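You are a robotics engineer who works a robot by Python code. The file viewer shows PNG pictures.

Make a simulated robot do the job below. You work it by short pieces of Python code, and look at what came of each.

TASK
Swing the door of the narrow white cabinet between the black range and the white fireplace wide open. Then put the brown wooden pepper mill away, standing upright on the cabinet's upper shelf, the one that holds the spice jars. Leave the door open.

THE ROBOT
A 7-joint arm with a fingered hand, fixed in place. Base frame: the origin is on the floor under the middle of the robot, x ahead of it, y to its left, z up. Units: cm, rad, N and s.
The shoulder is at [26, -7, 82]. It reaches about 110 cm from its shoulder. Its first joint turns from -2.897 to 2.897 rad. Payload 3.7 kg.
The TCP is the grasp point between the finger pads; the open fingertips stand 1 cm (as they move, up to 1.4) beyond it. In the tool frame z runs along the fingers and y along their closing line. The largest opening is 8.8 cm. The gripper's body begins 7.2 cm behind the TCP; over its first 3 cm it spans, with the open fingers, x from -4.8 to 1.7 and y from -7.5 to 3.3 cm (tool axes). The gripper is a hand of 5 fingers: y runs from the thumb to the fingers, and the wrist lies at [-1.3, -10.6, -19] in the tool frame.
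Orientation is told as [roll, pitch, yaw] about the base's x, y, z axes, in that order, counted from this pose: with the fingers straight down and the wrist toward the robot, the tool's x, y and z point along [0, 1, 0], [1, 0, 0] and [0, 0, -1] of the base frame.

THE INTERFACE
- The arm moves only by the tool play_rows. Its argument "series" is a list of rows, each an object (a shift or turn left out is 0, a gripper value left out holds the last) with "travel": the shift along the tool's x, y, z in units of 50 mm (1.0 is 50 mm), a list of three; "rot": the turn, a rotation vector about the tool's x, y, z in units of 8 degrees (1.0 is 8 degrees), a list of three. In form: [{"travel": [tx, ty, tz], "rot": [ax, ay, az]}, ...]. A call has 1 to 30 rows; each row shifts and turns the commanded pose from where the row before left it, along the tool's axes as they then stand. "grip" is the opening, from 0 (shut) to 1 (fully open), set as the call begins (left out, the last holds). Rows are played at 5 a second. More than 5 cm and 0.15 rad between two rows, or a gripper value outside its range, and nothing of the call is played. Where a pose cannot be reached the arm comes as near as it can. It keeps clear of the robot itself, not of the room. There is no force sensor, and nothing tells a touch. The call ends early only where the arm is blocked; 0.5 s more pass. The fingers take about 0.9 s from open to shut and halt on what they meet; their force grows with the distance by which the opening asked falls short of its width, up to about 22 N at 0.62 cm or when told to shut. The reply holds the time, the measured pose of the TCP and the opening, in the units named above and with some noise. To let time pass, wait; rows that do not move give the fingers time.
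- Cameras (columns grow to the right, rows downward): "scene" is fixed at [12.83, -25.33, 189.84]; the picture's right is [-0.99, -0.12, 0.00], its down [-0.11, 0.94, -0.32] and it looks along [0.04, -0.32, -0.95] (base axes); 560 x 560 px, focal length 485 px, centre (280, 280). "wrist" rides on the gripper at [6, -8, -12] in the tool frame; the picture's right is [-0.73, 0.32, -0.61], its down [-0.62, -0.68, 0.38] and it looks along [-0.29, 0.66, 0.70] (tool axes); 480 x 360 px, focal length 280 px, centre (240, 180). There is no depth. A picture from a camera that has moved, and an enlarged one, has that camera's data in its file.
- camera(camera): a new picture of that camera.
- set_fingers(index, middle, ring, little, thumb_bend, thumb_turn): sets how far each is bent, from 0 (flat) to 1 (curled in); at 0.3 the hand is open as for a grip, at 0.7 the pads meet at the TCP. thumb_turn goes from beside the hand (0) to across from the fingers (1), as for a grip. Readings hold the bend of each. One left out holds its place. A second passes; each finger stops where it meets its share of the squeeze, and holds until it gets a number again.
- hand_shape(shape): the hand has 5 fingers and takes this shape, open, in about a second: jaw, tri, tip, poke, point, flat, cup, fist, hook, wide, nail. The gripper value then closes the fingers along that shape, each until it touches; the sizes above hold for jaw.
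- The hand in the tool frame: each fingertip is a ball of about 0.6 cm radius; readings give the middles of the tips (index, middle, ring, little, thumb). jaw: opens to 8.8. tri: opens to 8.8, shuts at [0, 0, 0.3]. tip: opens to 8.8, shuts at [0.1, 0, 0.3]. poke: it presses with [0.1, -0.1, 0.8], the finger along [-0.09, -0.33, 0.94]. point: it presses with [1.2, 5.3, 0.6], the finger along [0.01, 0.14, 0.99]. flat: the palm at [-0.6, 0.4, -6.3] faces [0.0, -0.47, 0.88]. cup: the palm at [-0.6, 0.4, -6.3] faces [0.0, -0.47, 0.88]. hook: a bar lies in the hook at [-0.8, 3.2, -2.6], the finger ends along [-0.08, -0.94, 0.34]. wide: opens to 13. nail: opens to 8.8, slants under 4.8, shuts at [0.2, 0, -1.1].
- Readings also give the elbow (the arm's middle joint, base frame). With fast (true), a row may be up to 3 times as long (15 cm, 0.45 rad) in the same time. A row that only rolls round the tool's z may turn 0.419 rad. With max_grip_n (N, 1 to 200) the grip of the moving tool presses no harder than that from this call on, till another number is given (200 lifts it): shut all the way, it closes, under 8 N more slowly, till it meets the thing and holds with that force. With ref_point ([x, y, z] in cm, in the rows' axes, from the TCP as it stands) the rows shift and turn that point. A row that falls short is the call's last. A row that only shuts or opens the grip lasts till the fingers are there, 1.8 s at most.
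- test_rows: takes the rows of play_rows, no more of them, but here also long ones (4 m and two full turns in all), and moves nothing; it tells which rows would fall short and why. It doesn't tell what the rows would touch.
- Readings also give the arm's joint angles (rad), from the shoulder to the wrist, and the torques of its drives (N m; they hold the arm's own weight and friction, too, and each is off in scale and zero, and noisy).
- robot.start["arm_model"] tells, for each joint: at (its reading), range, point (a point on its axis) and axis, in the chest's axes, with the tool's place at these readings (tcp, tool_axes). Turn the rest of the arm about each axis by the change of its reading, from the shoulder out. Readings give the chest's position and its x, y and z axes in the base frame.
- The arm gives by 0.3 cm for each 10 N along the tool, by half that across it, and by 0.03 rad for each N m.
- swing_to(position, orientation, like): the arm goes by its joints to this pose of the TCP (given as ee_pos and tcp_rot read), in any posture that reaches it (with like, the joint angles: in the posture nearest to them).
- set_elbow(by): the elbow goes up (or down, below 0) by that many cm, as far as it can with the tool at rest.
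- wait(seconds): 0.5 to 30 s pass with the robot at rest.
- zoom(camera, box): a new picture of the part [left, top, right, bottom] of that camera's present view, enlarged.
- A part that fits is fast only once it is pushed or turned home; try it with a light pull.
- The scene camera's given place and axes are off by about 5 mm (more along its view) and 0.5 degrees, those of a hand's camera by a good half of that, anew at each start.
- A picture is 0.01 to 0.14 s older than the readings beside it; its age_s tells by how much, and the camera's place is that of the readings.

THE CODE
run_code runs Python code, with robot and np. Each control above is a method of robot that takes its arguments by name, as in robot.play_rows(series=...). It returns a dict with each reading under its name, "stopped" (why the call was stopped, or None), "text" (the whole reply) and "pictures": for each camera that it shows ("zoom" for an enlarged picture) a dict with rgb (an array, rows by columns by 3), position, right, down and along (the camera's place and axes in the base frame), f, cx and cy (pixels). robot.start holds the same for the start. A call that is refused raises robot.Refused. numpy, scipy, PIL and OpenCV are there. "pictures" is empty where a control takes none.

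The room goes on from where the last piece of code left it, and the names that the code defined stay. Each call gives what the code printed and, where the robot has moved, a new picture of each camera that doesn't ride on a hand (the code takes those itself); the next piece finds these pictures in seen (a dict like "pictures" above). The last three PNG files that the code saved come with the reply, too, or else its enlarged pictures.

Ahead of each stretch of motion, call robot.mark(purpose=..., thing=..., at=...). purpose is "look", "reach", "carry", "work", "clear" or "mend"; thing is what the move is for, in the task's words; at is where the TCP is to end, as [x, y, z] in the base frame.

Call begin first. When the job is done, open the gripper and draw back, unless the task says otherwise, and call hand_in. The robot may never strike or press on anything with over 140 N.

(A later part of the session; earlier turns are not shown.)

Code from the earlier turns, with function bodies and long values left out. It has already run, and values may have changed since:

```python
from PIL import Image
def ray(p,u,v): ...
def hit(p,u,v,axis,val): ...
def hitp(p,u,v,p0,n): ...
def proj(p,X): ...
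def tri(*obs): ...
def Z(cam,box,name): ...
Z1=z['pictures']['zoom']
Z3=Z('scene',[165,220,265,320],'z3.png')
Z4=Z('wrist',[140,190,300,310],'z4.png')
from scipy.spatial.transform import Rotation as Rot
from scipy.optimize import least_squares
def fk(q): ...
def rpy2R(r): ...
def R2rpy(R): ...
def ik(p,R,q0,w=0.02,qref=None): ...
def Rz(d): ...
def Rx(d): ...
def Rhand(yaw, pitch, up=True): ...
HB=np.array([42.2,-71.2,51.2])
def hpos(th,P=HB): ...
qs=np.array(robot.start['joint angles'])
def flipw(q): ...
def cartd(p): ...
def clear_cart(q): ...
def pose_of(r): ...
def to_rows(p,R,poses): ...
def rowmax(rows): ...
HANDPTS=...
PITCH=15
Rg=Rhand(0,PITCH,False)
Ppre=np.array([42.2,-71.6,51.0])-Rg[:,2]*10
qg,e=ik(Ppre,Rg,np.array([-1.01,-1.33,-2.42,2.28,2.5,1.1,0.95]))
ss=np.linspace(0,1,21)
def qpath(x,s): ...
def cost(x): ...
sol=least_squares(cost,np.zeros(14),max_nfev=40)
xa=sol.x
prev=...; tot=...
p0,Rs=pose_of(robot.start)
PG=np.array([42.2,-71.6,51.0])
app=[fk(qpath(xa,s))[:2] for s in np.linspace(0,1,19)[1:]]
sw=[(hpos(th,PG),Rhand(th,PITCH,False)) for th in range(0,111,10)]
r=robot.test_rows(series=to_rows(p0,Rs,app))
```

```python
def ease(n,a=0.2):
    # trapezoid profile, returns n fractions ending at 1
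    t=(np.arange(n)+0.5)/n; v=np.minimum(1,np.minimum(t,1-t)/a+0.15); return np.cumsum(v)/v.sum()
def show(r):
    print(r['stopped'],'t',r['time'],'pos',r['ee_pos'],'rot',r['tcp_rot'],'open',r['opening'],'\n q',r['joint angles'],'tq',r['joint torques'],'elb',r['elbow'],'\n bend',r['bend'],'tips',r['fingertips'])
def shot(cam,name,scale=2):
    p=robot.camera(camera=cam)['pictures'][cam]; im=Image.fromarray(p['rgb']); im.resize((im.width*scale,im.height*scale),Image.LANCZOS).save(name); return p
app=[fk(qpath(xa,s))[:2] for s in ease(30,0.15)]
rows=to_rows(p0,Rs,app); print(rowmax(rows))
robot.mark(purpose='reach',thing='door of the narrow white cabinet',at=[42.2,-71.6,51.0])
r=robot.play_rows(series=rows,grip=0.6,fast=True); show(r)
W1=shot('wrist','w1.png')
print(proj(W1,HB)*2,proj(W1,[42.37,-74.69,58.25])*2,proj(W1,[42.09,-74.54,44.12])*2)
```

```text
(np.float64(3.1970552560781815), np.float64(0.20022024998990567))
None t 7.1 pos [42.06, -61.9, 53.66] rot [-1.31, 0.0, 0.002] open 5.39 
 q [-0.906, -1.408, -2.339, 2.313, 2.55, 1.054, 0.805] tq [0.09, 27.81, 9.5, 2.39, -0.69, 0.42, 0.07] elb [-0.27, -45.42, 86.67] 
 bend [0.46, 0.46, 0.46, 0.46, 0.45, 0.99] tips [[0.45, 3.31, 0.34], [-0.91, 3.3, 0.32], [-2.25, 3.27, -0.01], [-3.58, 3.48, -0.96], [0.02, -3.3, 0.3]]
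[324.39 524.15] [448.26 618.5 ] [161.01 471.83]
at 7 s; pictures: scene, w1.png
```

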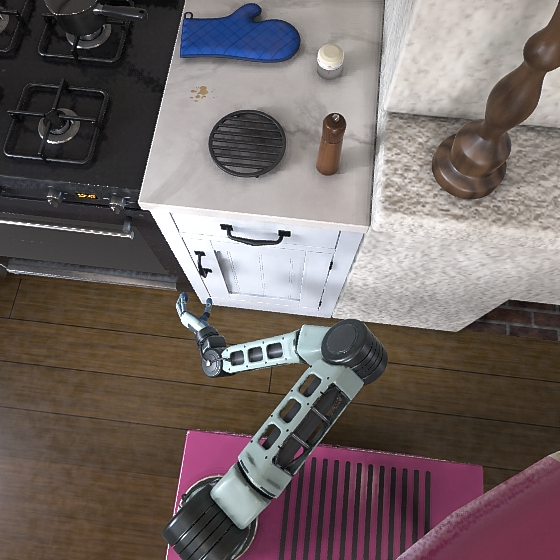

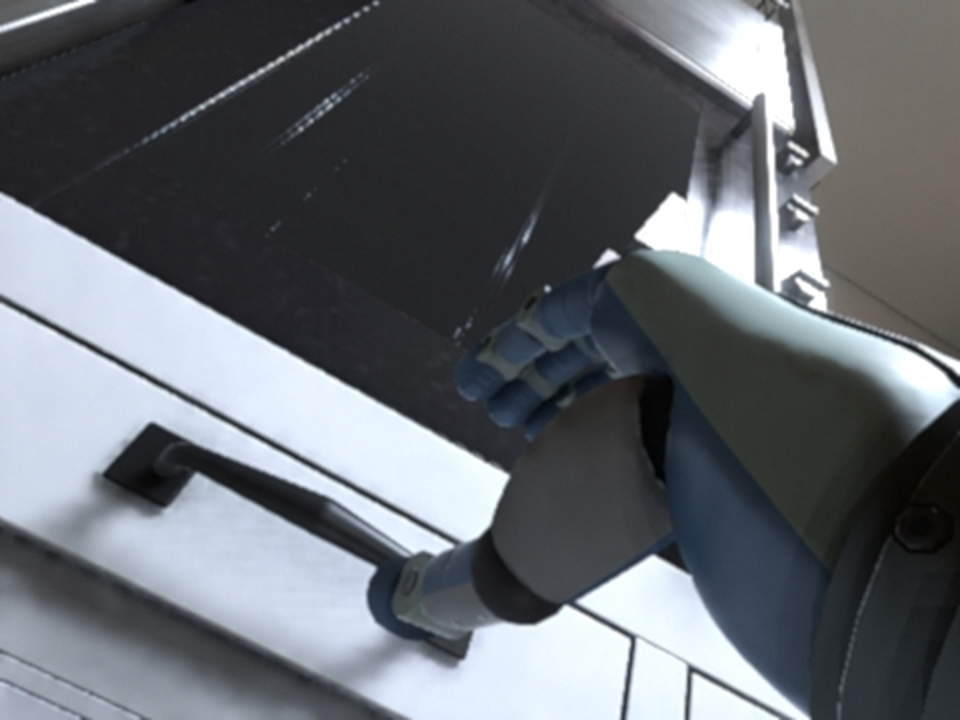

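```python
print('apex',tri((Z3,207,298),(Z4,200,107),(W1,320/2,513/2)))
print('apex2',tri((Z3,207,298),(W1,320/2,513/2)))
print('lo plate',tri((Z3,238,282),(Z4,192,141),(W1,150/2,465/2)))
print('door TL',tri((Z3,100,98),(Z4,330,57),(W1,636/2,638/2)))
print('door TL2',tri((Z3,100,98),(W1,636/2,638/2)))
# check scene camera against the fingertips
S1=seen['scene']; p,R=pose_of(r)
Z11=Z('scene',[165,280,235,350],'z11.png')
from PIL import ImageDraw
im=Image.fromarray(Z11['rgb']); d=ImageDraw.Draw(im)
for t in r['fingertips']:
    u,v=proj(Z11,p+R@np.array(t)); d.ellipse([u-3,v-3,u+3,v+3],fill='red')
im.save('z11.png')
im=Image.fromarray(W1['rgb']).resize((960,720),Image.LANCZOS); d=ImageDraw.Draw(im)
for t in r['fingertips']:
    u,v=proj(W1,p+R@np.array(t))*2; d.ellipse([u-3,v-3,u+3,v+3],fill='red')
im.save('w1.png')
```

```text
apex (array([ 42.36, -71.07,  50.83]), [0.42, 0.37, 0.09])
apex2 (array([ 42.41, -71.43,  50.81]), [0.17, 0.17])
lo plate (array([ 42.25, -74.73,  43.57]), [0.33, 0.34, 0.08])
door TL (array([ 45.78, -74.92,  68.05]), [0.49, 0.34, 0.21])
door TL2 (array([ 45.79, -75.18,  68.19]), [0.31, 0.31])
at 7 s; pictures: z11.png, w1.png
```

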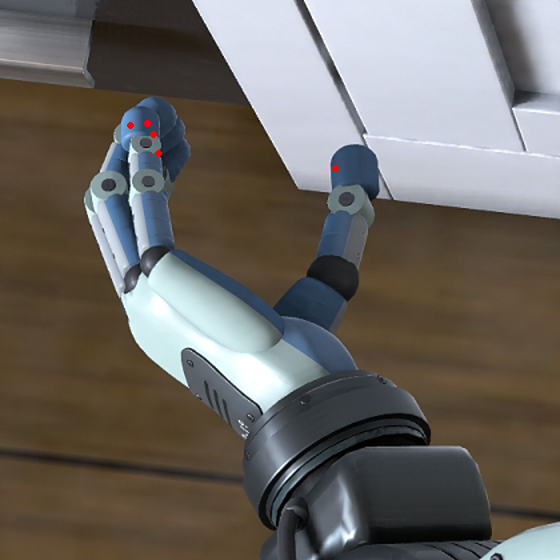

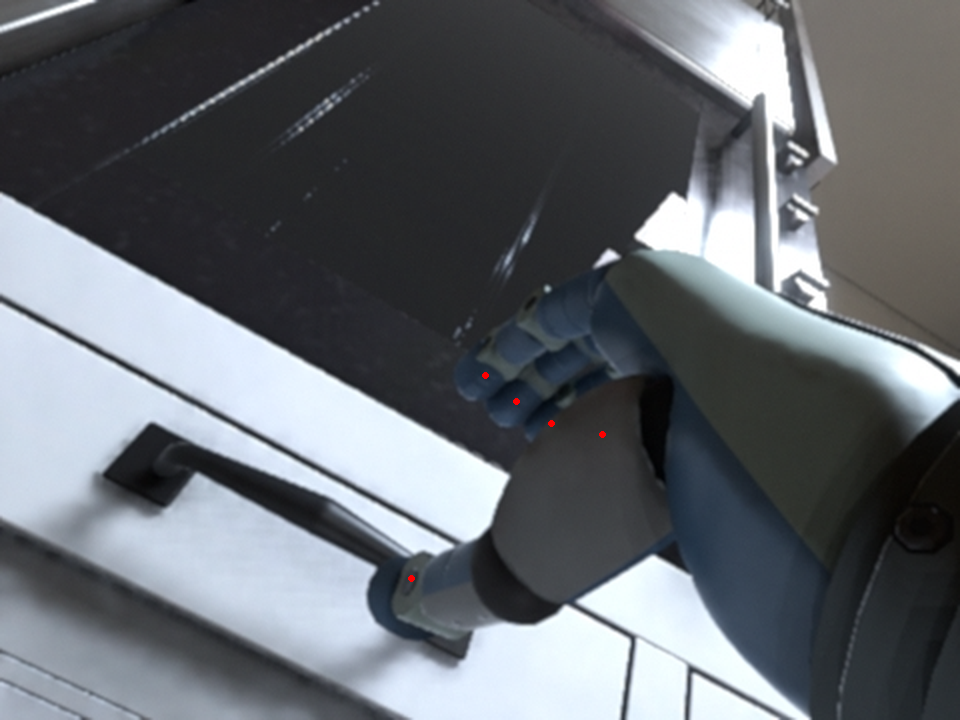

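```python
def line(pa,Ra,pb,Rb,n,a=0.3):
    rv=Rot.from_matrix(Rb@Ra.T).as_rotvec()
    return [(pa+(np.array(pb)-pa)*s,Rot.from_rotvec(rv*s).as_matrix()@Ra) for s in ease(n,a)]
ZERO={'travel':[0,0,0],'rot':[0,0,0]}
p,R=pose_of(r)
PG=np.array([42.3,-71.9,50.8])
r=robot.play_rows(series=to_rows(p,R,line(p,R,PG,Rg,6))); show(r)
W2=shot('wrist','w2.png')
assert r['stopped'] is None and np.linalg.norm(np.array(r['ee_pos'])-PG)<0.5
r=robot.play_rows(series=[ZERO],grip=0.0); show(r)
W3=shot('wrist','w3.png')
Z12=Z('scene',[175,240,245,310],'z12.png')
```

```text
None t 8.8 pos [42.47, -72.27, 51.06] rot [-1.31, 0.0, 0.002] open 5.39 
 q [-0.99, -1.412, -2.347, 2.035, 2.496, 0.895, 0.983] tq [-0.61, 29.79, 10.76, 0.5, -0.31, 0.62, 0.01] elb [2.88, -47.51, 86.2] 
 bend [0.46, 0.46, 0.46, 0.46, 0.45, 0.99] tips [[0.45, 3.31, 0.34], [-0.91, 3.3, 0.32], [-2.25, 3.27, -0.01], [-3.58, 3.48, -0.96], [0.02, -3.3, 0.3]]
None t 11.5 pos [42.34, -72.55, 50.97] rot [-1.308, 0.006, 0.002] open 0.3 
 q [-0.99, -1.41, -2.347, 2.03, 2.498, 0.892, 0.983] tq [-2.69, 28.8, 9.55, 3.7, -0.83, -0.13, 0.09] elb [3.0, -47.58, 86.6] 
 bend [0.69, 0.72, 0.71, 0.66, 0.71, 1.0] tips [[0.49, 0.91, 0.2], [-0.95, 0.04, 0.19], [-2.27, 0.31, -0.12], [-3.64, 1.24, -1.0], [0.12, -0.07, 0.03]]
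at 11 s; pictures: scene, w2.png, w3.png, z12.png
```

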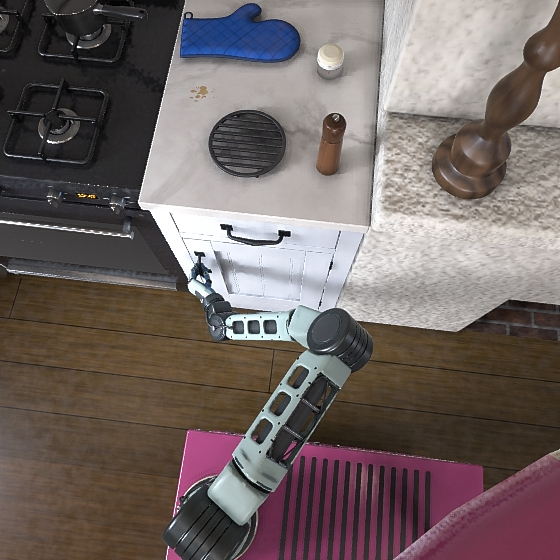

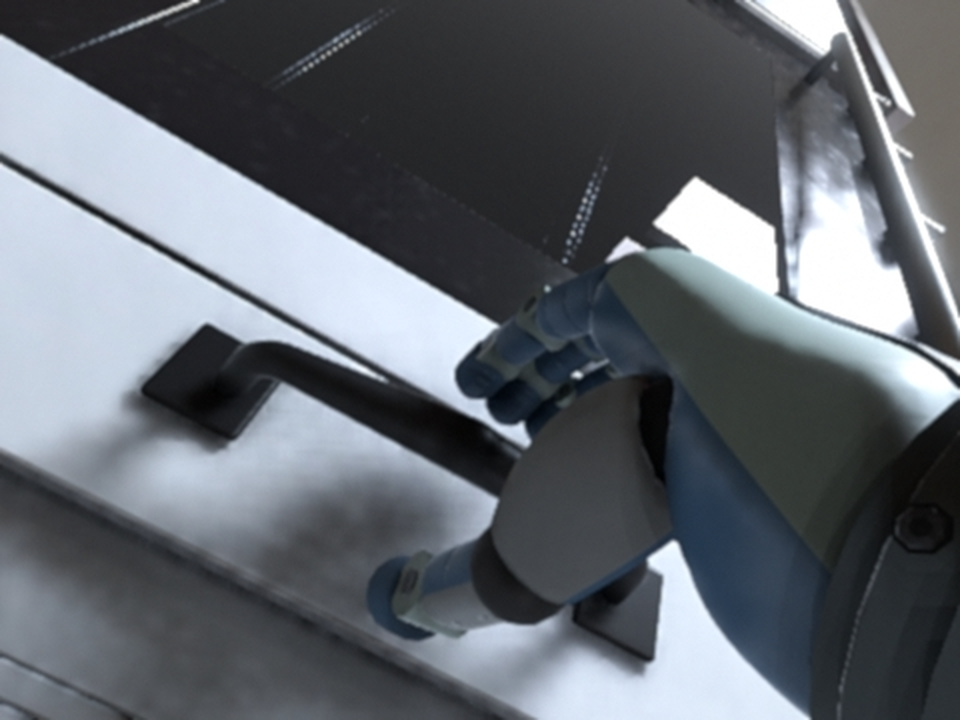

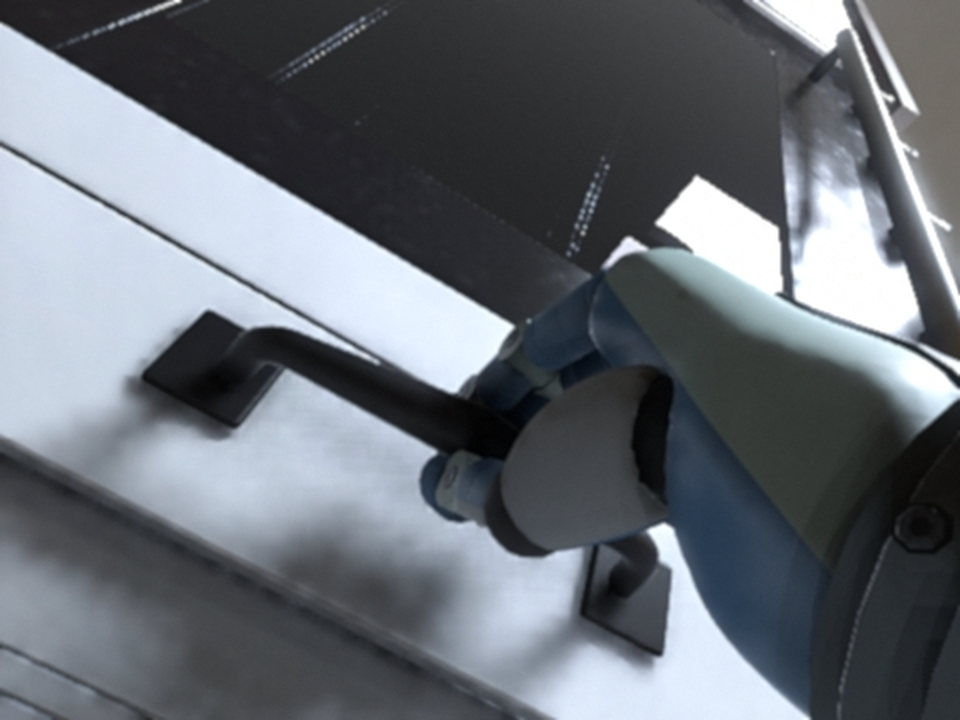

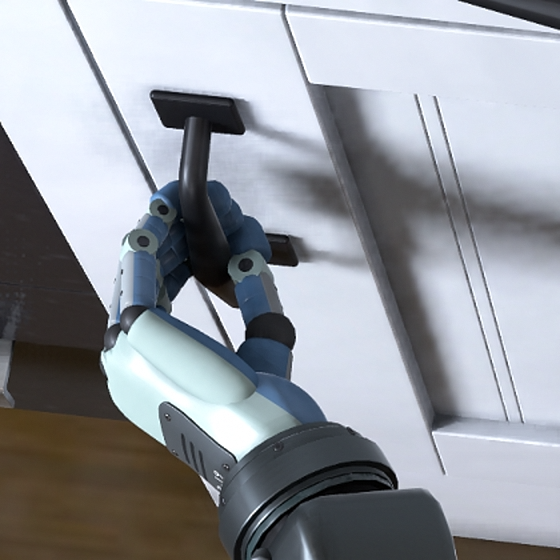

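```python
H=np.array([4.2,-74.6,0])
PC=np.array([42.42,-72.1,50.8])
arc=[(hpos(86*s,PC),Rhand(86*s,PITCH,False)) for s in ease(30,0.2)]
rows=to_rows(PC,Rg,arc); print(rowmax(rows), arc[-1][0])
print(robot.test_rows(series=rows)['text'])
robot.mark(purpose='work',thing='door of the narrow white cabinet',at=[float(x) for x in hpos(100,PC)])
r=robot.play_rows(series=rows); show(r)
W4=shot('wrist','w4.png')
Z13=Z('scene',[170,200,400,430],'z13.png')
```

```text
(np.float64(2.2395576276329123), np.float64(0.05847986324864134)) [  4.37 -36.3   50.8 ]
every row is in reach
fingertips at the last pose, as now bent (base frame): [[4.6, -35.3, 50.2], [4.9, -36.3, 51.5], [5.0, -36.0, 53.0], [4.5, -35.0, 54.4], [4.5, -36.3, 50.6]]
None t 17.9 pos [4.57, -36.65, 50.98] rot [-1.303, 0.006, 1.506] open 0.05 
 q [-0.246, -1.326, -2.477, 1.808, -0.258, 1.56, 2.344] tq [2.98, 29.68, 2.08, 1.77, -1.89, 2.39, 0.15] elb [-17.95, -20.81, 90.23] 
 bend [0.71, 0.73, 0.73, 0.7, 0.72, 1.0] tips [[0.43, 0.52, 0.14], [-1.01, -0.26, 0.09], [-2.13, -0.07, -0.19], [-3.61, 0.92, -1.1], [-0.12, 0.14, 0.02]]
at 18 s; pictures: scene, w4.png, z13.png
```

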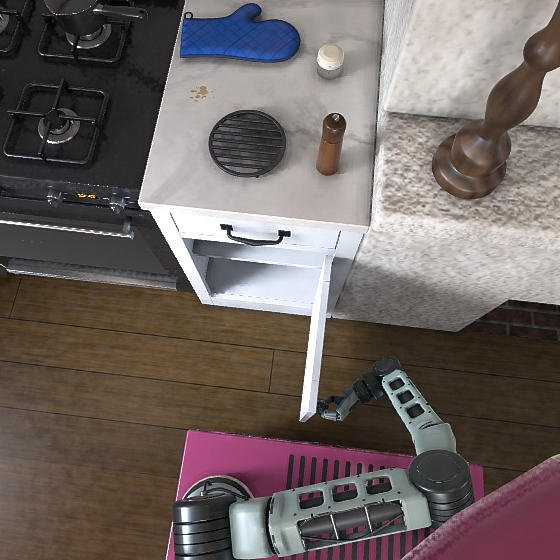

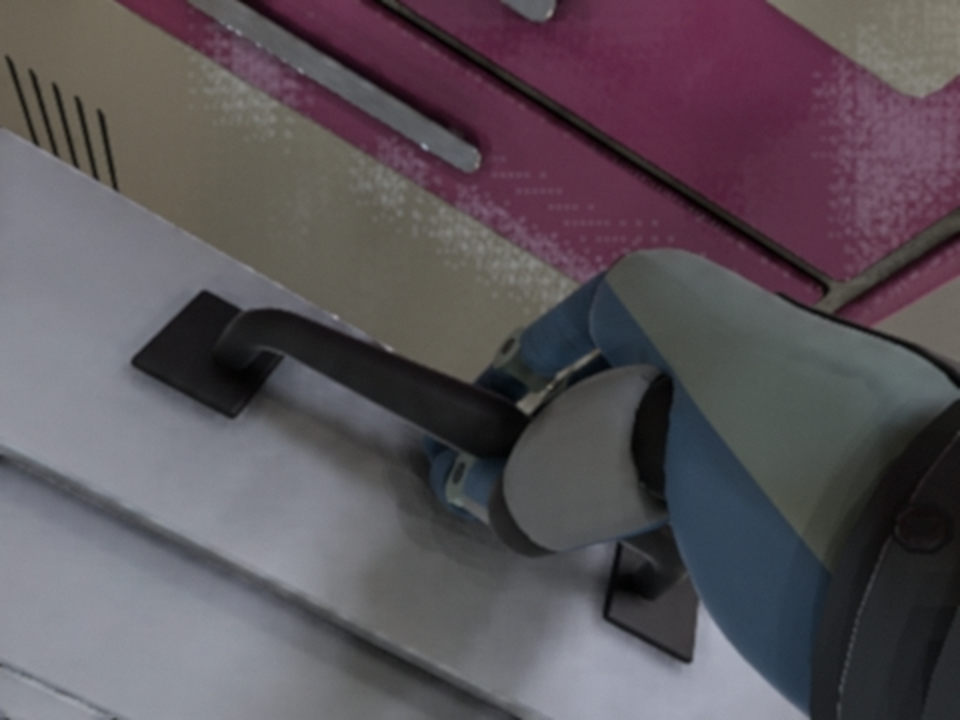

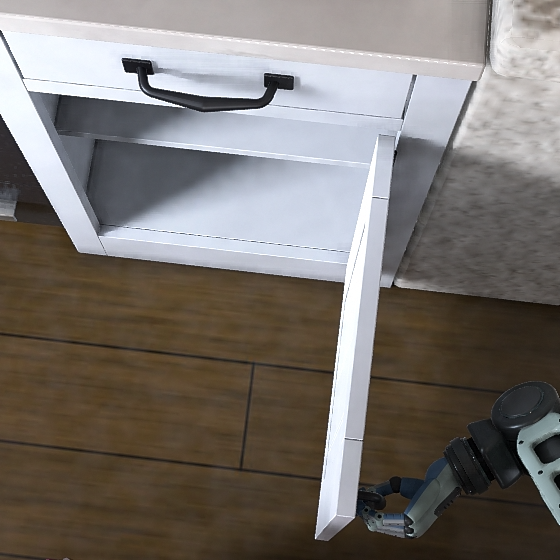

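```python
print('door top',hit(Z13,378,135,2,68.1),hit(Z13,394,138,2,68.1),hit(Z13,315,538,2,68.1),hit(Z13,335,540,2,68.1))
arc=[(hpos(86+15*s,PC),Rhand(86+15*s,PITCH,False)) for s in ease(9,0.3)]
rows=to_rows(hpos(86,PC),Rhand(86,PITCH,False),arc); print(rowmax(rows), arc[-1][0])
t=robot.test_rows(series=rows); print(t['text'])
assert 'every row is in reach' in t['text']
r=robot.play_rows(series=rows,max_grip_n=8); show(r)
W5=shot('wrist','w5.png')
Z14=Z('scene',[170,200,400,430],'z14.png')
```

```text
door top [  6.41 -74.7   68.1 ] [  4.62 -74.55  68.1 ] [  8.82 -31.18  68.1 ] [  6.83 -31.23  68.1 ]
(np.float64(1.4159162007051787), np.float64(0.036969578821009735)) [ -5.55 -37.56  50.8 ]
every row is in reach
fingertips at the last pose, as now bent (base frame): [[-5.5, -37.0, 50.2], [-5.0, -37.7, 51.6], [-5.0, -37.5, 52.9], [-5.7, -36.6, 54.5], [-5.5, -37.4, 50.8]]
None t 20.2 pos [-4.46, -37.59, 50.7] rot [-1.31, 0.003, 1.765] open 0.01 
 q [-0.326, -1.367, -2.499, 1.55, -0.449, 1.866, 2.185] tq [6.64, 38.93, 3.43, -9.4, -2.66, 1.15, 0.11] elb [-17.1, -24.5, 88.16] 
 bend [0.67, 0.71, 0.71, 0.68, 0.7, 1.0] tips [[0.54, 0.85, 0.29], [-0.92, 0.13, 0.29], [-2.33, 0.4, 0.13], [-3.65, 1.07, -1.08], [-0.21, -0.92, 0.31]]
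at 20 s; pictures: scene, w5.png, z14.png
```

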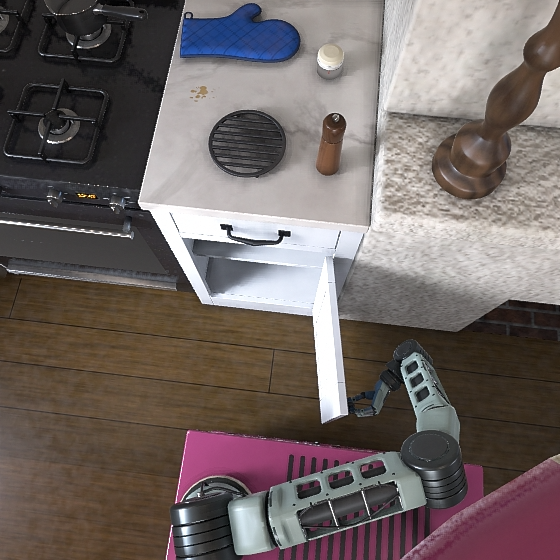

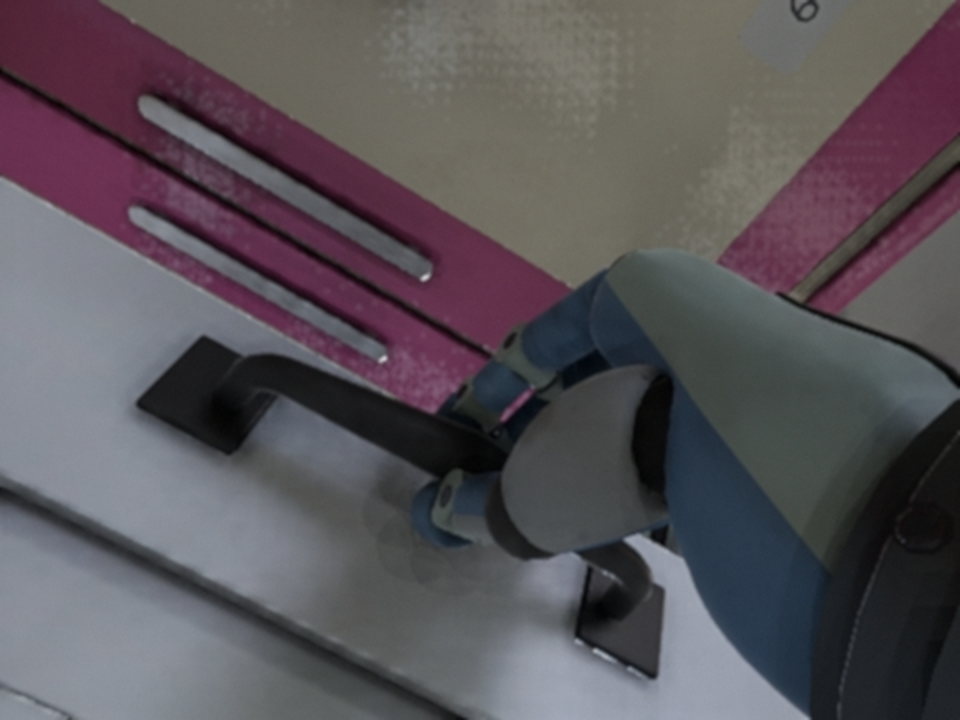

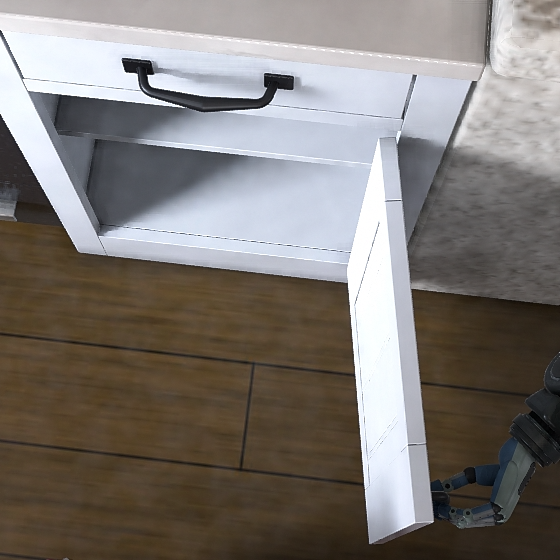

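```python
a=hit(Z14,397,138,2,68.1);b=hit(Z14,433,522,2,68.1);print(a,b,np.degrees(np.arctan2(b[1]-a[1],b[0]-a[0])))
Z15=Z('scene',[170,225,260,315],'z15.png')
Z16=Z('scene',[270,225,360,315],'z16.png')
Z17=Z('scene',[310,90,480,260],'z17.png')
```

```text
[  4.29 -74.59  68.1 ] [ -2.69 -34.1   68.1 ] 99.78044360847635
at 20 s; pictures: z15.png, z16.png, z17.png
```

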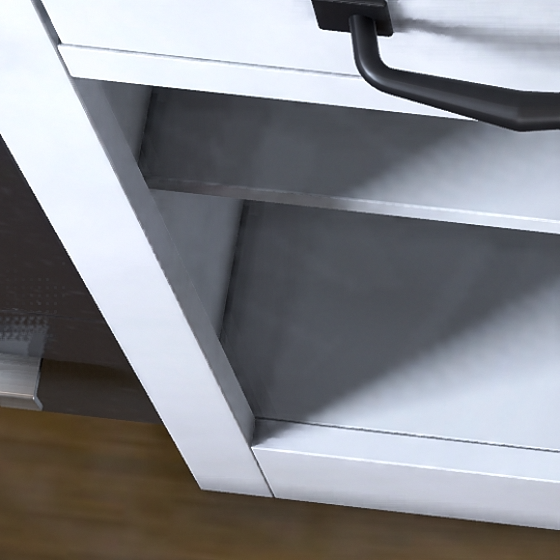

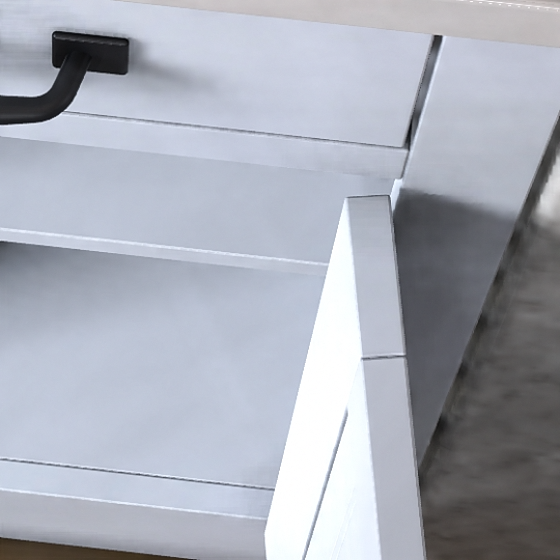

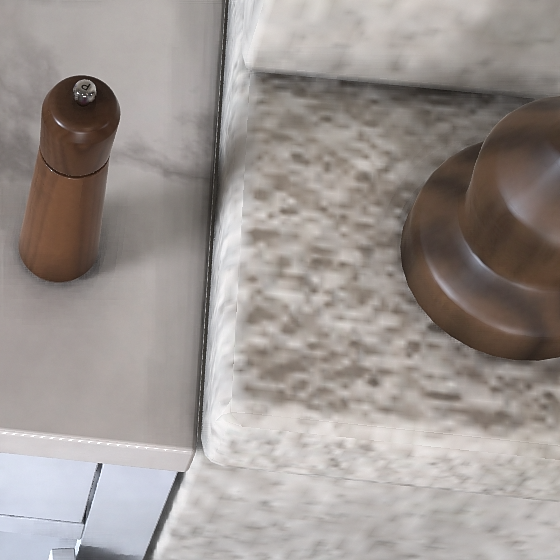

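```python
print('sill front L',hit(Z15,252,446,1,-75.0))
zs=hit(Z15,252,446,1,-75.0)[2]
print('sill back L',hit(Z15,256,418,2,zs))
a=hit(Z15,220,345,2,zs);b=hit(Z15,244,201,2,zs);print('floor/wall line',a,b)
xw=(a[0]+b[0])/2
print('shelf/wall line',hit(Z15,141,165,0,xw),hit(Z15,152,88,0,xw))
for zz in (38,40,42,44,46,48):
    print(zz,'front edge',hit(Z15,400,204,2,zz),'lower',hit(Z15,400,217,1,hit(Z15,400,204,2,zz)[1]),'wall',hit(Z15,141,165,2,zz),hit(Z15,152,88,2,zz))
print('opening top',hit(Z15,72,77,1,-75.0),hit(Z15,400,113,1,-75.0))
for zz in (95,100,105,110,115,120): print(zz,'mantel top corner',hit(Z17,231,412,2,zz),'left edge far',hit(Z17,252,75,2,zz),'low',hit(Z17,203,455,2,zz-8))
```

```text
sill front L [ 45.37 -75.    13.24]
sill back L [ 45.42 -76.8   13.24]
floor/wall line [ 48.4  -81.2   13.24] [ 48.5  -90.81  13.24]
shelf/wall line [ 48.45 -81.55  41.91] [ 48.45 -85.65  42.72]
38 front edge [ 35.1  -82.45  38.  ] lower [ 35.28 -82.45  36.  ] wall [ 49.39 -83.03  38.  ] [ 49.59 -87.58  38.  ]
40 front edge [ 34.81 -81.7   40.  ] lower [ 34.99 -81.7   38.02] wall [ 48.91 -82.27  40.  ] [ 49.11 -86.76  40.  ]
42 front edge [ 34.52 -80.94  42.  ] lower [ 34.69 -80.94  40.05] wall [ 48.43 -81.51  42.  ] [ 48.62 -85.94  42.  ]
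44 front edge [ 34.22 -80.19  44.  ] lower [ 34.4  -80.19  42.08] wall [ 47.95 -80.75  44.  ] [ 48.14 -85.12  44.  ]
46 front edge [ 33.93 -79.44  46.  ] lower [ 34.1  -79.44  44.1 ] wall [ 47.46 -79.99  46.  ] [ 47.65 -84.3   46.  ]
48 front edge [ 33.64 -78.69  48.  ] lower [ 33.81 -78.69  46.13] wall [ 46.98 -79.23  48.  ] [ 47.17 -83.48  48.  ]
opening top [ 45.66 -75.    68.94] [ 31.19 -75.    68.95]
95 mantel top corner [ -3.13 -74.55  95.  ] left edge far [  -3.22 -101.22   95.  ] low [ -2.69 -75.11  87.  ]
100 mantel top corner [ -2.29 -71.95 100.  ] left edge far [ -2.37 -97.22 100.  ] low [ -1.93 -72.69  92.  ]
105 mantel top corner [ -1.44 -69.36 105.  ] left edge far [ -1.53 -93.22 105.  ] low [ -1.18 -70.27  97.  ]
110 mantel top corner [ -0.6  -66.77 110.  ] left edge far [ -0.68 -89.22 110.  ] low [ -0.42 -67.85 102.  ]
115 mantel top corner [  0.24 -64.17 115.  ] left edge far [  0.16 -85.22 115.  ] low [  0.33 -65.43 107.  ]
120 mantel top corner [  1.08 -61.58 120.  ] left edge far [  1.01 -81.22 120.  ] low [  1.09 -63.01 112.  ]
at 20 s; pictures: none, as the robot has not moved
```

```python
from scipy.interpolate import PchipInterpolator, CubicSpline
def spline(wps,n,a=0.2,wrot=0.3,prof=None):
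    # wps rows: x,y,z,yaw,pitch ; thumb-down hand
    wps=np.array(wps,float); d=np.sqrt((np.diff(wps[:,:3],axis=0)**2).sum(1)+((wrot*np.diff(wps[:,3:],axis=0))**2).sum(1)); u=np.r_[0,np.cumsum(d)]/d.sum()
    f=PchipInterpolator(u,wps); V=f(ease(n,a) if prof is None else prof)
    return [(v[:3],Rhand(v[3],v[4],False)) for v in V]
def boxd(P,lo,hi): return np.linalg.norm(np.maximum(0,np.maximum(np.array(lo)-P,P-np.array(hi))),axis=-1)
def doord(P,th=100):
    L=(P-H)@Rz(th); return boxd(L,[0,-2.3,12],[41.6,0,68.6])
def bodypts(q):
    p,R,pts,ax=fk(q); W=pts[5]
    hp=p+HANDPTS[:-1]@R.T
    arm=np.array([W+ax[5]*2,W-ax[5]*2,pts[6]]+[W+(pts[4]-W)*s for s in np.linspace(0,1.4,8)]+[pts[3]])
    return hp,arm
def check(poses,q,every=1):
    for i,(p_,R_) in enumerate(poses):
        q,e=ik(p_,R_,q); hp,arm=bodypts(q)
        def m(f): return '%4.1f/%4.1f'%(f(hp).min(),f(arm).min()-4.2)
        if i%every==0 or i==len(poses)-1:
            print(i,p_,q,'X' if e>0.2 else '','door',m(doord),'cntr',m(lambda P:boxd(P,[-1.6,-140,68.5],[51.5,-73.3,90.5])),'mantel',m(lambda P:boxd(P,[-150,-140,88],[-1.8,-71,102])),'cart',m(lambda P:boxd(P,[-37,-26.5,0],[37,26.5,64])))
    return q
MILL=np.array([9.0,-88.6,90.3])
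YM=-25
dM=Rz(YM)@np.array([0,-1.,0])
PA=hpos(101,PC); nrm=Rz(100)@np.array([0,1.,0])
PPRE=MILL+[0,0,9.8]-dM*9.5
wp=[[*PA,101,15],[*(PA+nrm*4.5+[0,0,1.5]),99,16],[-11.5,-41,68,80,18],[-2,-51,90,35,18],[13,-68,101,-15,15],[*PPRE,YM,15]]
path1=spline(wp,28,0.15)
rows1=to_rows(PA,Rhand(101,15,False),path1); print(rowmax(rows1))
q=check(path1,np.array(r['joint angles']),2)
PGM=MILL+[0,0,8.3]+dM*0.5
wp2=[[*PGM,YM,15],[*(PGM+[1,2,3.5]),YM,15],[18,-66,100,-20,15],[24,-60,78,-15,15],[26,-66,55,-15,15],[26,-87,52,-15,15]]
path2=spline(wp2,20)
q=check([(PGM,Rhand(YM,15,False))]+path2,q)
tp=spline(wp,12)+[(PGM,Rhand(YM,15,False))]+spline(wp2,16)
print(robot.test_rows(series=to_rows(PA,Rhand(101,15,False),tp))['text'])
```

```text
(np.float64(4.07316687160472), np.float64(0.12476293312578172))
0 [ -6.71 -37.72  51.01] [-0.32 -1.37 -2.5   1.5  -0.46  1.9   2.17]  door  3.6/12.6 cntr 30.9/26.0 mantel 38.4/30.5 cart  4.7/10.8
2 [-10.14 -38.48  52.71] [-0.31 -1.36 -2.51  1.41 -0.45  1.96  2.15]  door  6.1/16.3 cntr 31.6/28.0 mantel 36.7/29.3 cart  5.5/11.6
4 [-11.12 -39.53  58.98] [-0.27 -1.26 -2.48  1.44 -0.32  1.98  2.21]  door  6.0/18.0 cntr 31.3/29.4 mantel 32.0/24.5 cart  6.8/14.4
6 [-11.49 -40.73  66.79] [-0.22 -1.13 -2.46  1.48 -0.13  1.98  2.31]  door  6.0/19.4 cntr 28.9/32.1 mantel 27.6/20.5 cart  8.1/16.3
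8 [-10.84 -42.47  73.13] [-0.18 -1.02 -2.44  1.52  0.06  1.95  2.41]  door  6.5/20.9 cntr 27.3/32.5 mantel 25.0/19.4 cart 12.3/19.0
10 [ -8.64 -44.79  79.31] [-0.14 -0.89 -2.42  1.6   0.28  1.87  2.52]  door  9.2/22.3 cntr 25.1/31.6 mantel 23.2/20.1 cart 18.5/23.0
12 [ -5.58 -47.54  84.93] [-0.11 -0.76 -2.39  1.7   0.5   1.74  2.61]  door 14.1/23.7 cntr 22.4/29.8 mantel 19.3/21.6 cart 24.7/26.8
14 [ -2.38 -50.59  89.51] [-0.08 -0.62 -2.36  1.81  0.71  1.59  2.67]  door 18.8/25.3 cntr 19.5/27.8 mantel 16.6/22.3 cart 27.9/30.2
16 [  1.43 -53.97  93.34] [-0.06 -0.48 -2.32  1.93  0.95  1.41  2.7 ]  door 23.0/26.9 cntr 16.7/26.1 mantel 14.2/21.6 cart 31.1/33.3
18 [  6.43 -57.88  96.99] [-0.06 -0.3  -2.26  2.06  1.26  1.21  2.69]  door 24.3/29.2 cntr 14.9/24.9 mantel 11.9/20.2 cart 34.5/36.5
20 [ 10.87 -62.39  99.78] [-0.12 -0.16 -2.19  2.13  1.58  0.99  2.67]  door 26.8/31.7 cntr 12.4/23.5 mantel 10.9/18.7 cart 38.1/39.5
22 [ 12.98 -67.55 100.99] [-0.24 -0.17 -2.15  2.1   1.83  0.73  2.59]  door 28.4/33.4 cntr  9.2/20.5 mantel 10.1/17.0 cart 41.4/42.1
24 [ 13.01 -74.03 100.83] [-0.43 -0.29 -2.2   1.99  2.05  0.49  2.4 ]  door 28.4/33.5 cntr  8.2/15.9 mantel  9.3/13.5 cart 45.3/45.1
26 [ 13.01 -78.91 100.29] [-0.6  -0.38 -2.29  1.88  2.22  0.39  2.24]  door 27.9/32.9 cntr  7.6/12.6 mantel  9.4/11.6 cart 48.4/47.6
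27 [ 13.01 -79.99 100.1 ] [-0.64 -0.39 -2.32  1.86  2.26  0.38  2.21]  door 27.7/32.7 cntr  7.4/11.9 mantel  9.4/11.3 cart 49.1/48.1
0 [  8.79 -89.05  98.6 ] [-0.7  -0.65 -2.27  1.58  2.06  0.23  2.26]  door 25.4/30.5 cntr  3.5/ 8.6 mantel  5.2/ 4.0 cart 55.6/49.5
1 [  9.13 -88.4  100.28] [-0.66 -0.63 -2.23  1.58  2.02  0.2   2.29]  door 27.1/32.2 cntr  5.2/10.3 mantel  5.5/ 5.4 cart 56.0/50.0
2 [  9.87 -86.87 102.1 ] [-0.63 -0.59 -2.19  1.61  2.01  0.19  2.32]  door 29.0/34.1 cntr  7.3/12.1 mantel  6.3/ 7.5 cart 55.8/51.2
3 [ 11.26 -83.36 102.  ] [-0.6  -0.49 -2.22  1.73  2.1   0.27  2.29]  door 29.1/34.2 cntr  8.9/12.5 mantel  7.6/ 9.3 cart 53.0/51.0
4 [ 13.37 -77.33 101.63] [-0.5  -0.35 -2.2   1.91  2.15  0.39  2.31]  door 29.3/34.3 cntr  9.0/14.5 mantel  9.7/12.7 cart 48.2/47.7
5 [ 15.57 -71.19 101.03] [-0.4  -0.19 -2.18  2.08  2.14  0.53  2.39]  door 29.5/34.4 cntr  8.4/18.0 mantel 11.9/17.4 cart 43.5/43.8
6 [ 17.57 -66.67 100.23] [-0.35 -0.06 -2.2   2.2   2.12  0.66  2.45]  door 29.6/34.4 cntr  8.6/21.0 mantel 15.0/21.5 cart 40.0/41.0
7 [ 19.26 -64.37  98.28] [-0.35 -0.02 -2.2   2.28  2.16  0.73  2.41]  door 28.7/33.2 cntr  8.7/21.9 mantel 17.4/23.9 cart 37.1/38.4
8 [ 20.93 -62.43  93.53] [-0.39 -0.08 -2.2   2.39  2.28  0.78  2.21]  door 25.5/29.7 cntr  8.7/21.8 mantel 19.7/26.2 cart 32.3/33.6
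9 [ 22.42 -60.95  87.23] [-0.5  -0.23 -2.25  2.48  2.43  0.85  1.92]  door 21.5/24.8 cntr  8.7/22.1 mantel 21.7/28.0 cart 26.7/27.7
10 [ 23.59 -60.11  80.79] [-0.62 -0.41 -2.34  2.54  2.54  0.95  1.65]  door 17.7/19.6 cntr  9.5/22.8 mantel 24.5/29.3 cart 22.0/22.1
11 [ 24.36 -60.11  75.08] [-0.72 -0.59 -2.43  2.56  2.59  1.06  1.47]  door 15.6/16.0 cntr  9.5/22.8 mantel 27.5/30.7 cart 19.4/17.7
12 [ 25.02 -60.93  68.56] [-0.81 -0.79 -2.51  2.52  2.59  1.16  1.32]  door 15.1/13.4 cntr  8.7/22.0 mantel 31.5/28.9 cart 18.3/13.6
13 [ 25.56 -62.39  62.1 ] [-0.86 -0.98 -2.57  2.44  2.56  1.22  1.23]  door 15.4/12.3 cntr  7.5/20.6 mantel 34.6/23.8 cart 19.7/11.9
14 [ 25.91 -64.32  57.06] [-0.86 -1.13 -2.57  2.35  2.54  1.21  1.16]  door 15.4/ 9.0 cntr  8.8/19.6 mantel 36.8/21.5 cart 21.6/13.0
15 [ 26.   -66.59  54.69] [-0.87 -1.19 -2.57  2.26  2.53  1.18  1.16]  door 15.1/ 7.2 cntr  9.9/18.3 mantel 37.5/20.3 cart 23.9/15.3
16 [ 26.   -70.44  53.5 ] [-0.9  -1.21 -2.56  2.16  2.53  1.12  1.19]  door 14.5/ 6.5 cntr 10.6/15.4 mantel 37.1/19.2 cart 27.7/19.1
17 [ 26.   -76.02  52.6 ] [-0.94 -1.24 -2.55  2.01  2.52  1.02  1.25]  door 13.9/ 5.9 cntr  9.8/11.6 mantel 36.6/17.4 cart 33.3/23.6
18 [ 26.   -81.19  52.16] [-0.98 -1.27 -2.53  1.86  2.51  0.93  1.3 ]  door 14.8/ 5.5 cntr  9.1/ 8.9 mantel 36.5/15.9 cart 38.5/26.9
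19 [ 26.   -84.96  52.02] [-1.   -1.29 -2.52  1.75  2.5   0.86  1.34]  door 14.3/ 5.2 cntr  9.3/ 7.7 mantel 36.7/15.0 cart 42.2/28.9
20 [ 26. -87.  52.] [-1.02 -1.31 -2.52  1.69  2.49  0.82  1.37]  door 13.9/ 5.1 cntr  9.3/ 6.2 mantel 36.7/14.5 cart 44.3/29.8
every row is in reach
fingertips at the last pose, as now bent (base frame): [[26.9, -87.4, 51.4], [26.1, -87.5, 52.7], [26.3, -87.7, 54.2], [27.2, -87.1, 55.7], [25.1, -87.1, 52.1]]
at 20 s; pictures: scene
```

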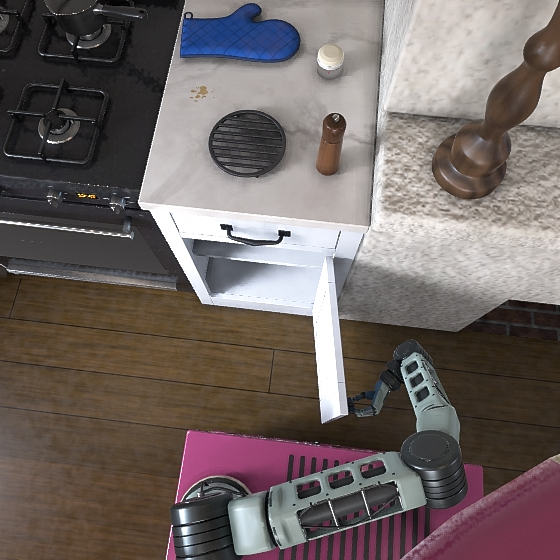

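```python
robot.mark(purpose='reach',thing='brown wooden pepper mill',at=[float(x) for x in PGM])
r=robot.play_rows(series=[ZERO,ZERO]+rows1,grip=1.0,max_grip_n=200); show(r)
W6=shot('wrist','w6.png')
Z18=Z('scene',[260,80,400,220],'z18.png')
Z19=Z('scene',[170,200,400,430],'z19.png')
for h in (0,8,12.3,17): print(h,proj(W6,MILL+[0,0,h])*2)
```

```text
None t 32.0 pos [13.11, -79.91, 100.11] rot [-1.308, 0.003, -0.44] open 8.29 
 q [-0.545, -0.429, -2.183, 1.864, 2.334, 0.328, 2.087] tq [-0.36, 20.89, 5.33, -9.53, 0.03, 0.76, -0.01] elb [9.08, -21.17, 123.67] 
 bend [0.3, 0.3, 0.3, 0.3, 0.34, 0.97] tips [[0.51, 5.03, 0.22], [-0.92, 5.06, 0.3], [-2.31, 5.07, 0.01], [-3.73, 4.76, -1.61], [-0.04, -5.06, 0.13]]
0 [149.24 438.45]
8 [332.63 536.88]
12.3 [426.04 587.01]
17 [524.29 639.75]
at 32 s; pictures: scene, w6.png, z18.png, z19.png
```

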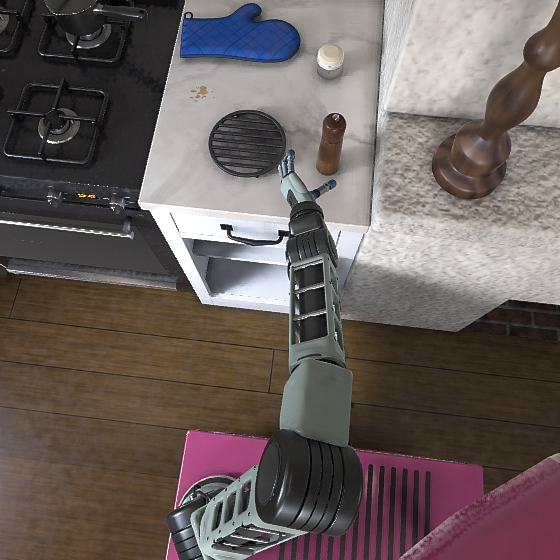

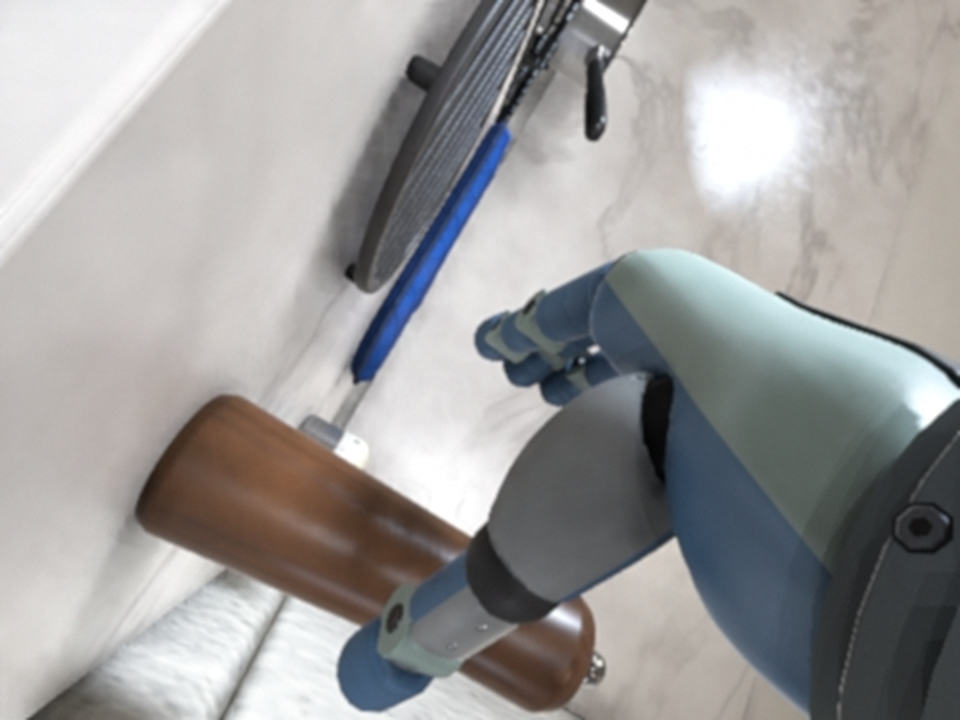

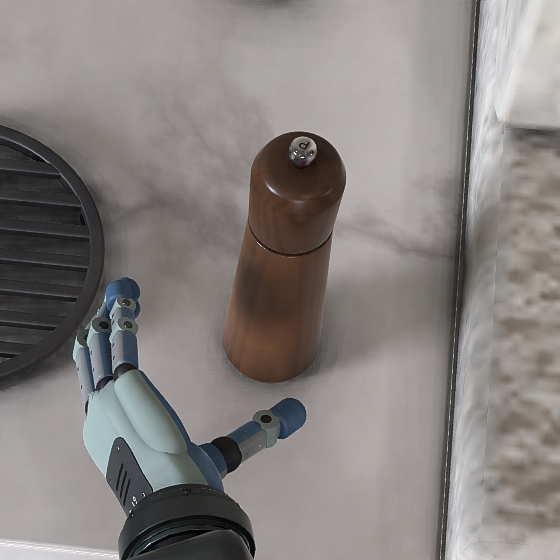

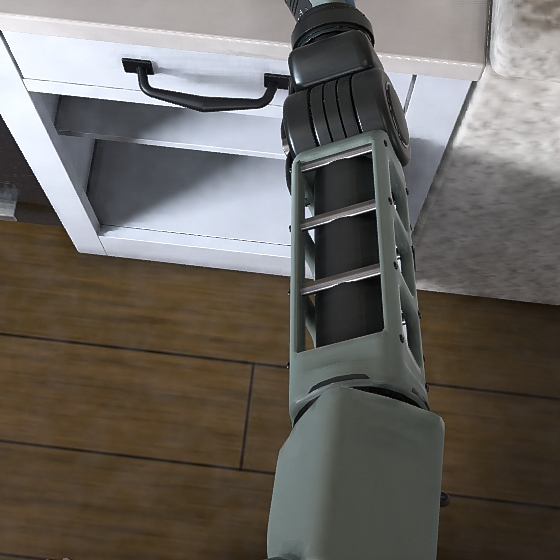

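```python
print('knob',tri((Z18,302,152),(W6,596/2,668/2)))
print('base',tri((Z18,272,339),(W6,184/2,458/2)))
# vertical tangent planes from the wrist picture
def az(p,u,v): o,d=ray(p,u,v); return np.degrees(np.arctan2(d[1],d[0])), d[2]/np.linalg.norm(d[:2])
for pt in [(245,399),(300,430),(380,480),(460,533),(146,529),(220,563),(300,598),(362,624),(470,673),(530,707)]:
    print(pt,az(W6,pt[0]/2,pt[1]/2))
print(W6['position'])
print('trivet foot',tri((Z1,276,122),(W6,418/2,72/2)))
print('counter edge from wrist', [hit(W6,u/2,v/2,1,-73.0) for u,v in ((0,265),(225,10))])
Z20=Z('wrist',[50,170,330,360],'z20.png')
```

```text
knob (array([  9.34, -86.97, 109.8 ]), [0.16, 0.16])
base (array([  9.06, -87.57,  92.04]), [0.02, 0.02])
(245, 399) (np.float64(-88.69017021018752), np.float64(-0.21400370402636484))
(300, 430) (np.float64(-88.73303414395286), np.float64(-0.10963392381329254))
(380, 480) (np.float64(-89.20625960451207), np.float64(0.05037102348954849))
(460, 533) (np.float64(-89.94550534990303), np.float64(0.21735815999062888))
(146, 529) (np.float64(-102.44073789579788), np.float64(-0.22308160429053353))
(220, 563) (np.float64(-102.13536795560694), np.float64(-0.1021567404388042))
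(300, 598) (np.float64(-101.66911340709993), np.float64(0.03184811264957364))
(362, 624) (np.float64(-101.2138782601948), np.float64(0.13850952952691667))
(470, 673) (np.float64(-100.66237777458761), np.float64(0.3349533226558936))
(530, 707) (np.float64(-100.8548578701311), np.float64(0.45251457449947247))
[ 11.47 -64.55  97.61]
trivet foot (array([ 24.68, -82.28,  92.45]), [0.03, 0.03])
counter edge from wrist [array([ 11.64, -73.  ,  92.12]), array([ 16.81, -73.  ,  92.12])]
at 32 s; pictures: z20.png
```

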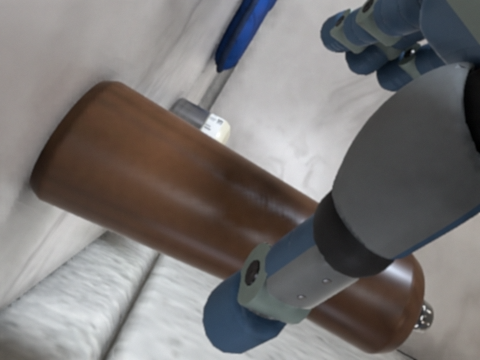

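```python
MILL=np.array([9.25,-87.3,92.1])
RM=Rhand(YM,15,False)
PGM=MILL+[0,0,8.3]+dM*0.4
robot.mark(purpose='reach',thing='brown wooden pepper mill',at=[float(x) for x in PGM])
r=robot.play_rows(series=to_rows(PPRE,RM,line(PPRE,RM,PGM,RM,6))); show(r)
W7=shot('wrist','w7.png')
assert r['stopped'] is None and np.linalg.norm(np.array(r['ee_pos'])-PGM)<0.7
r=robot.play_rows(series=[ZERO],grip=0.0); show(r)
W8=shot('wrist','w8.png')
Z21=Z('scene',[280,90,390,200],'z21.png')
```

```text
None t 33.7 pos [9.08, -87.47, 100.43] rot [-1.308, 0.003, -0.44] open 8.29 
 q [-0.59, -0.656, -2.115, 1.606, 2.157, 0.152, 2.108] tq [-0.98, 26.55, 7.08, -8.93, 0.06, 1.04, 0.1] elb [3.11, -26.74, 117.73] 
 bend [0.3, 0.3, 0.3, 0.3, 0.34, 0.97] tips [[0.51, 5.03, 0.22], [-0.92, 5.06, 0.3], [-2.31, 5.07, 0.01], [-3.73, 4.76, -1.61], [-0.04, -5.06, 0.13]]
None t 35.6 pos [9.11, -87.48, 100.44] rot [-1.308, 0.003, -0.44] open 4.24 
 q [-0.592, -0.654, -2.117, 1.606, 2.157, 0.152, 2.108] tq [0.1, 26.08, 7.2, -8.34, -0.12, 0.74, 0.07] elb [3.2, -26.92, 117.49] 
 bend [0.49, 0.54, 0.56, 0.57, 0.5, 1.0] tips [[0.43, 2.91, 0.32], [-0.9, 2.22, 0.28], [-2.26, 2.18, -0.04], [-3.66, 2.23, -1.02], [-0.02, -2.91, 0.28]]
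at 36 s; pictures: scene, w7.png, w8.png, z21.png
```

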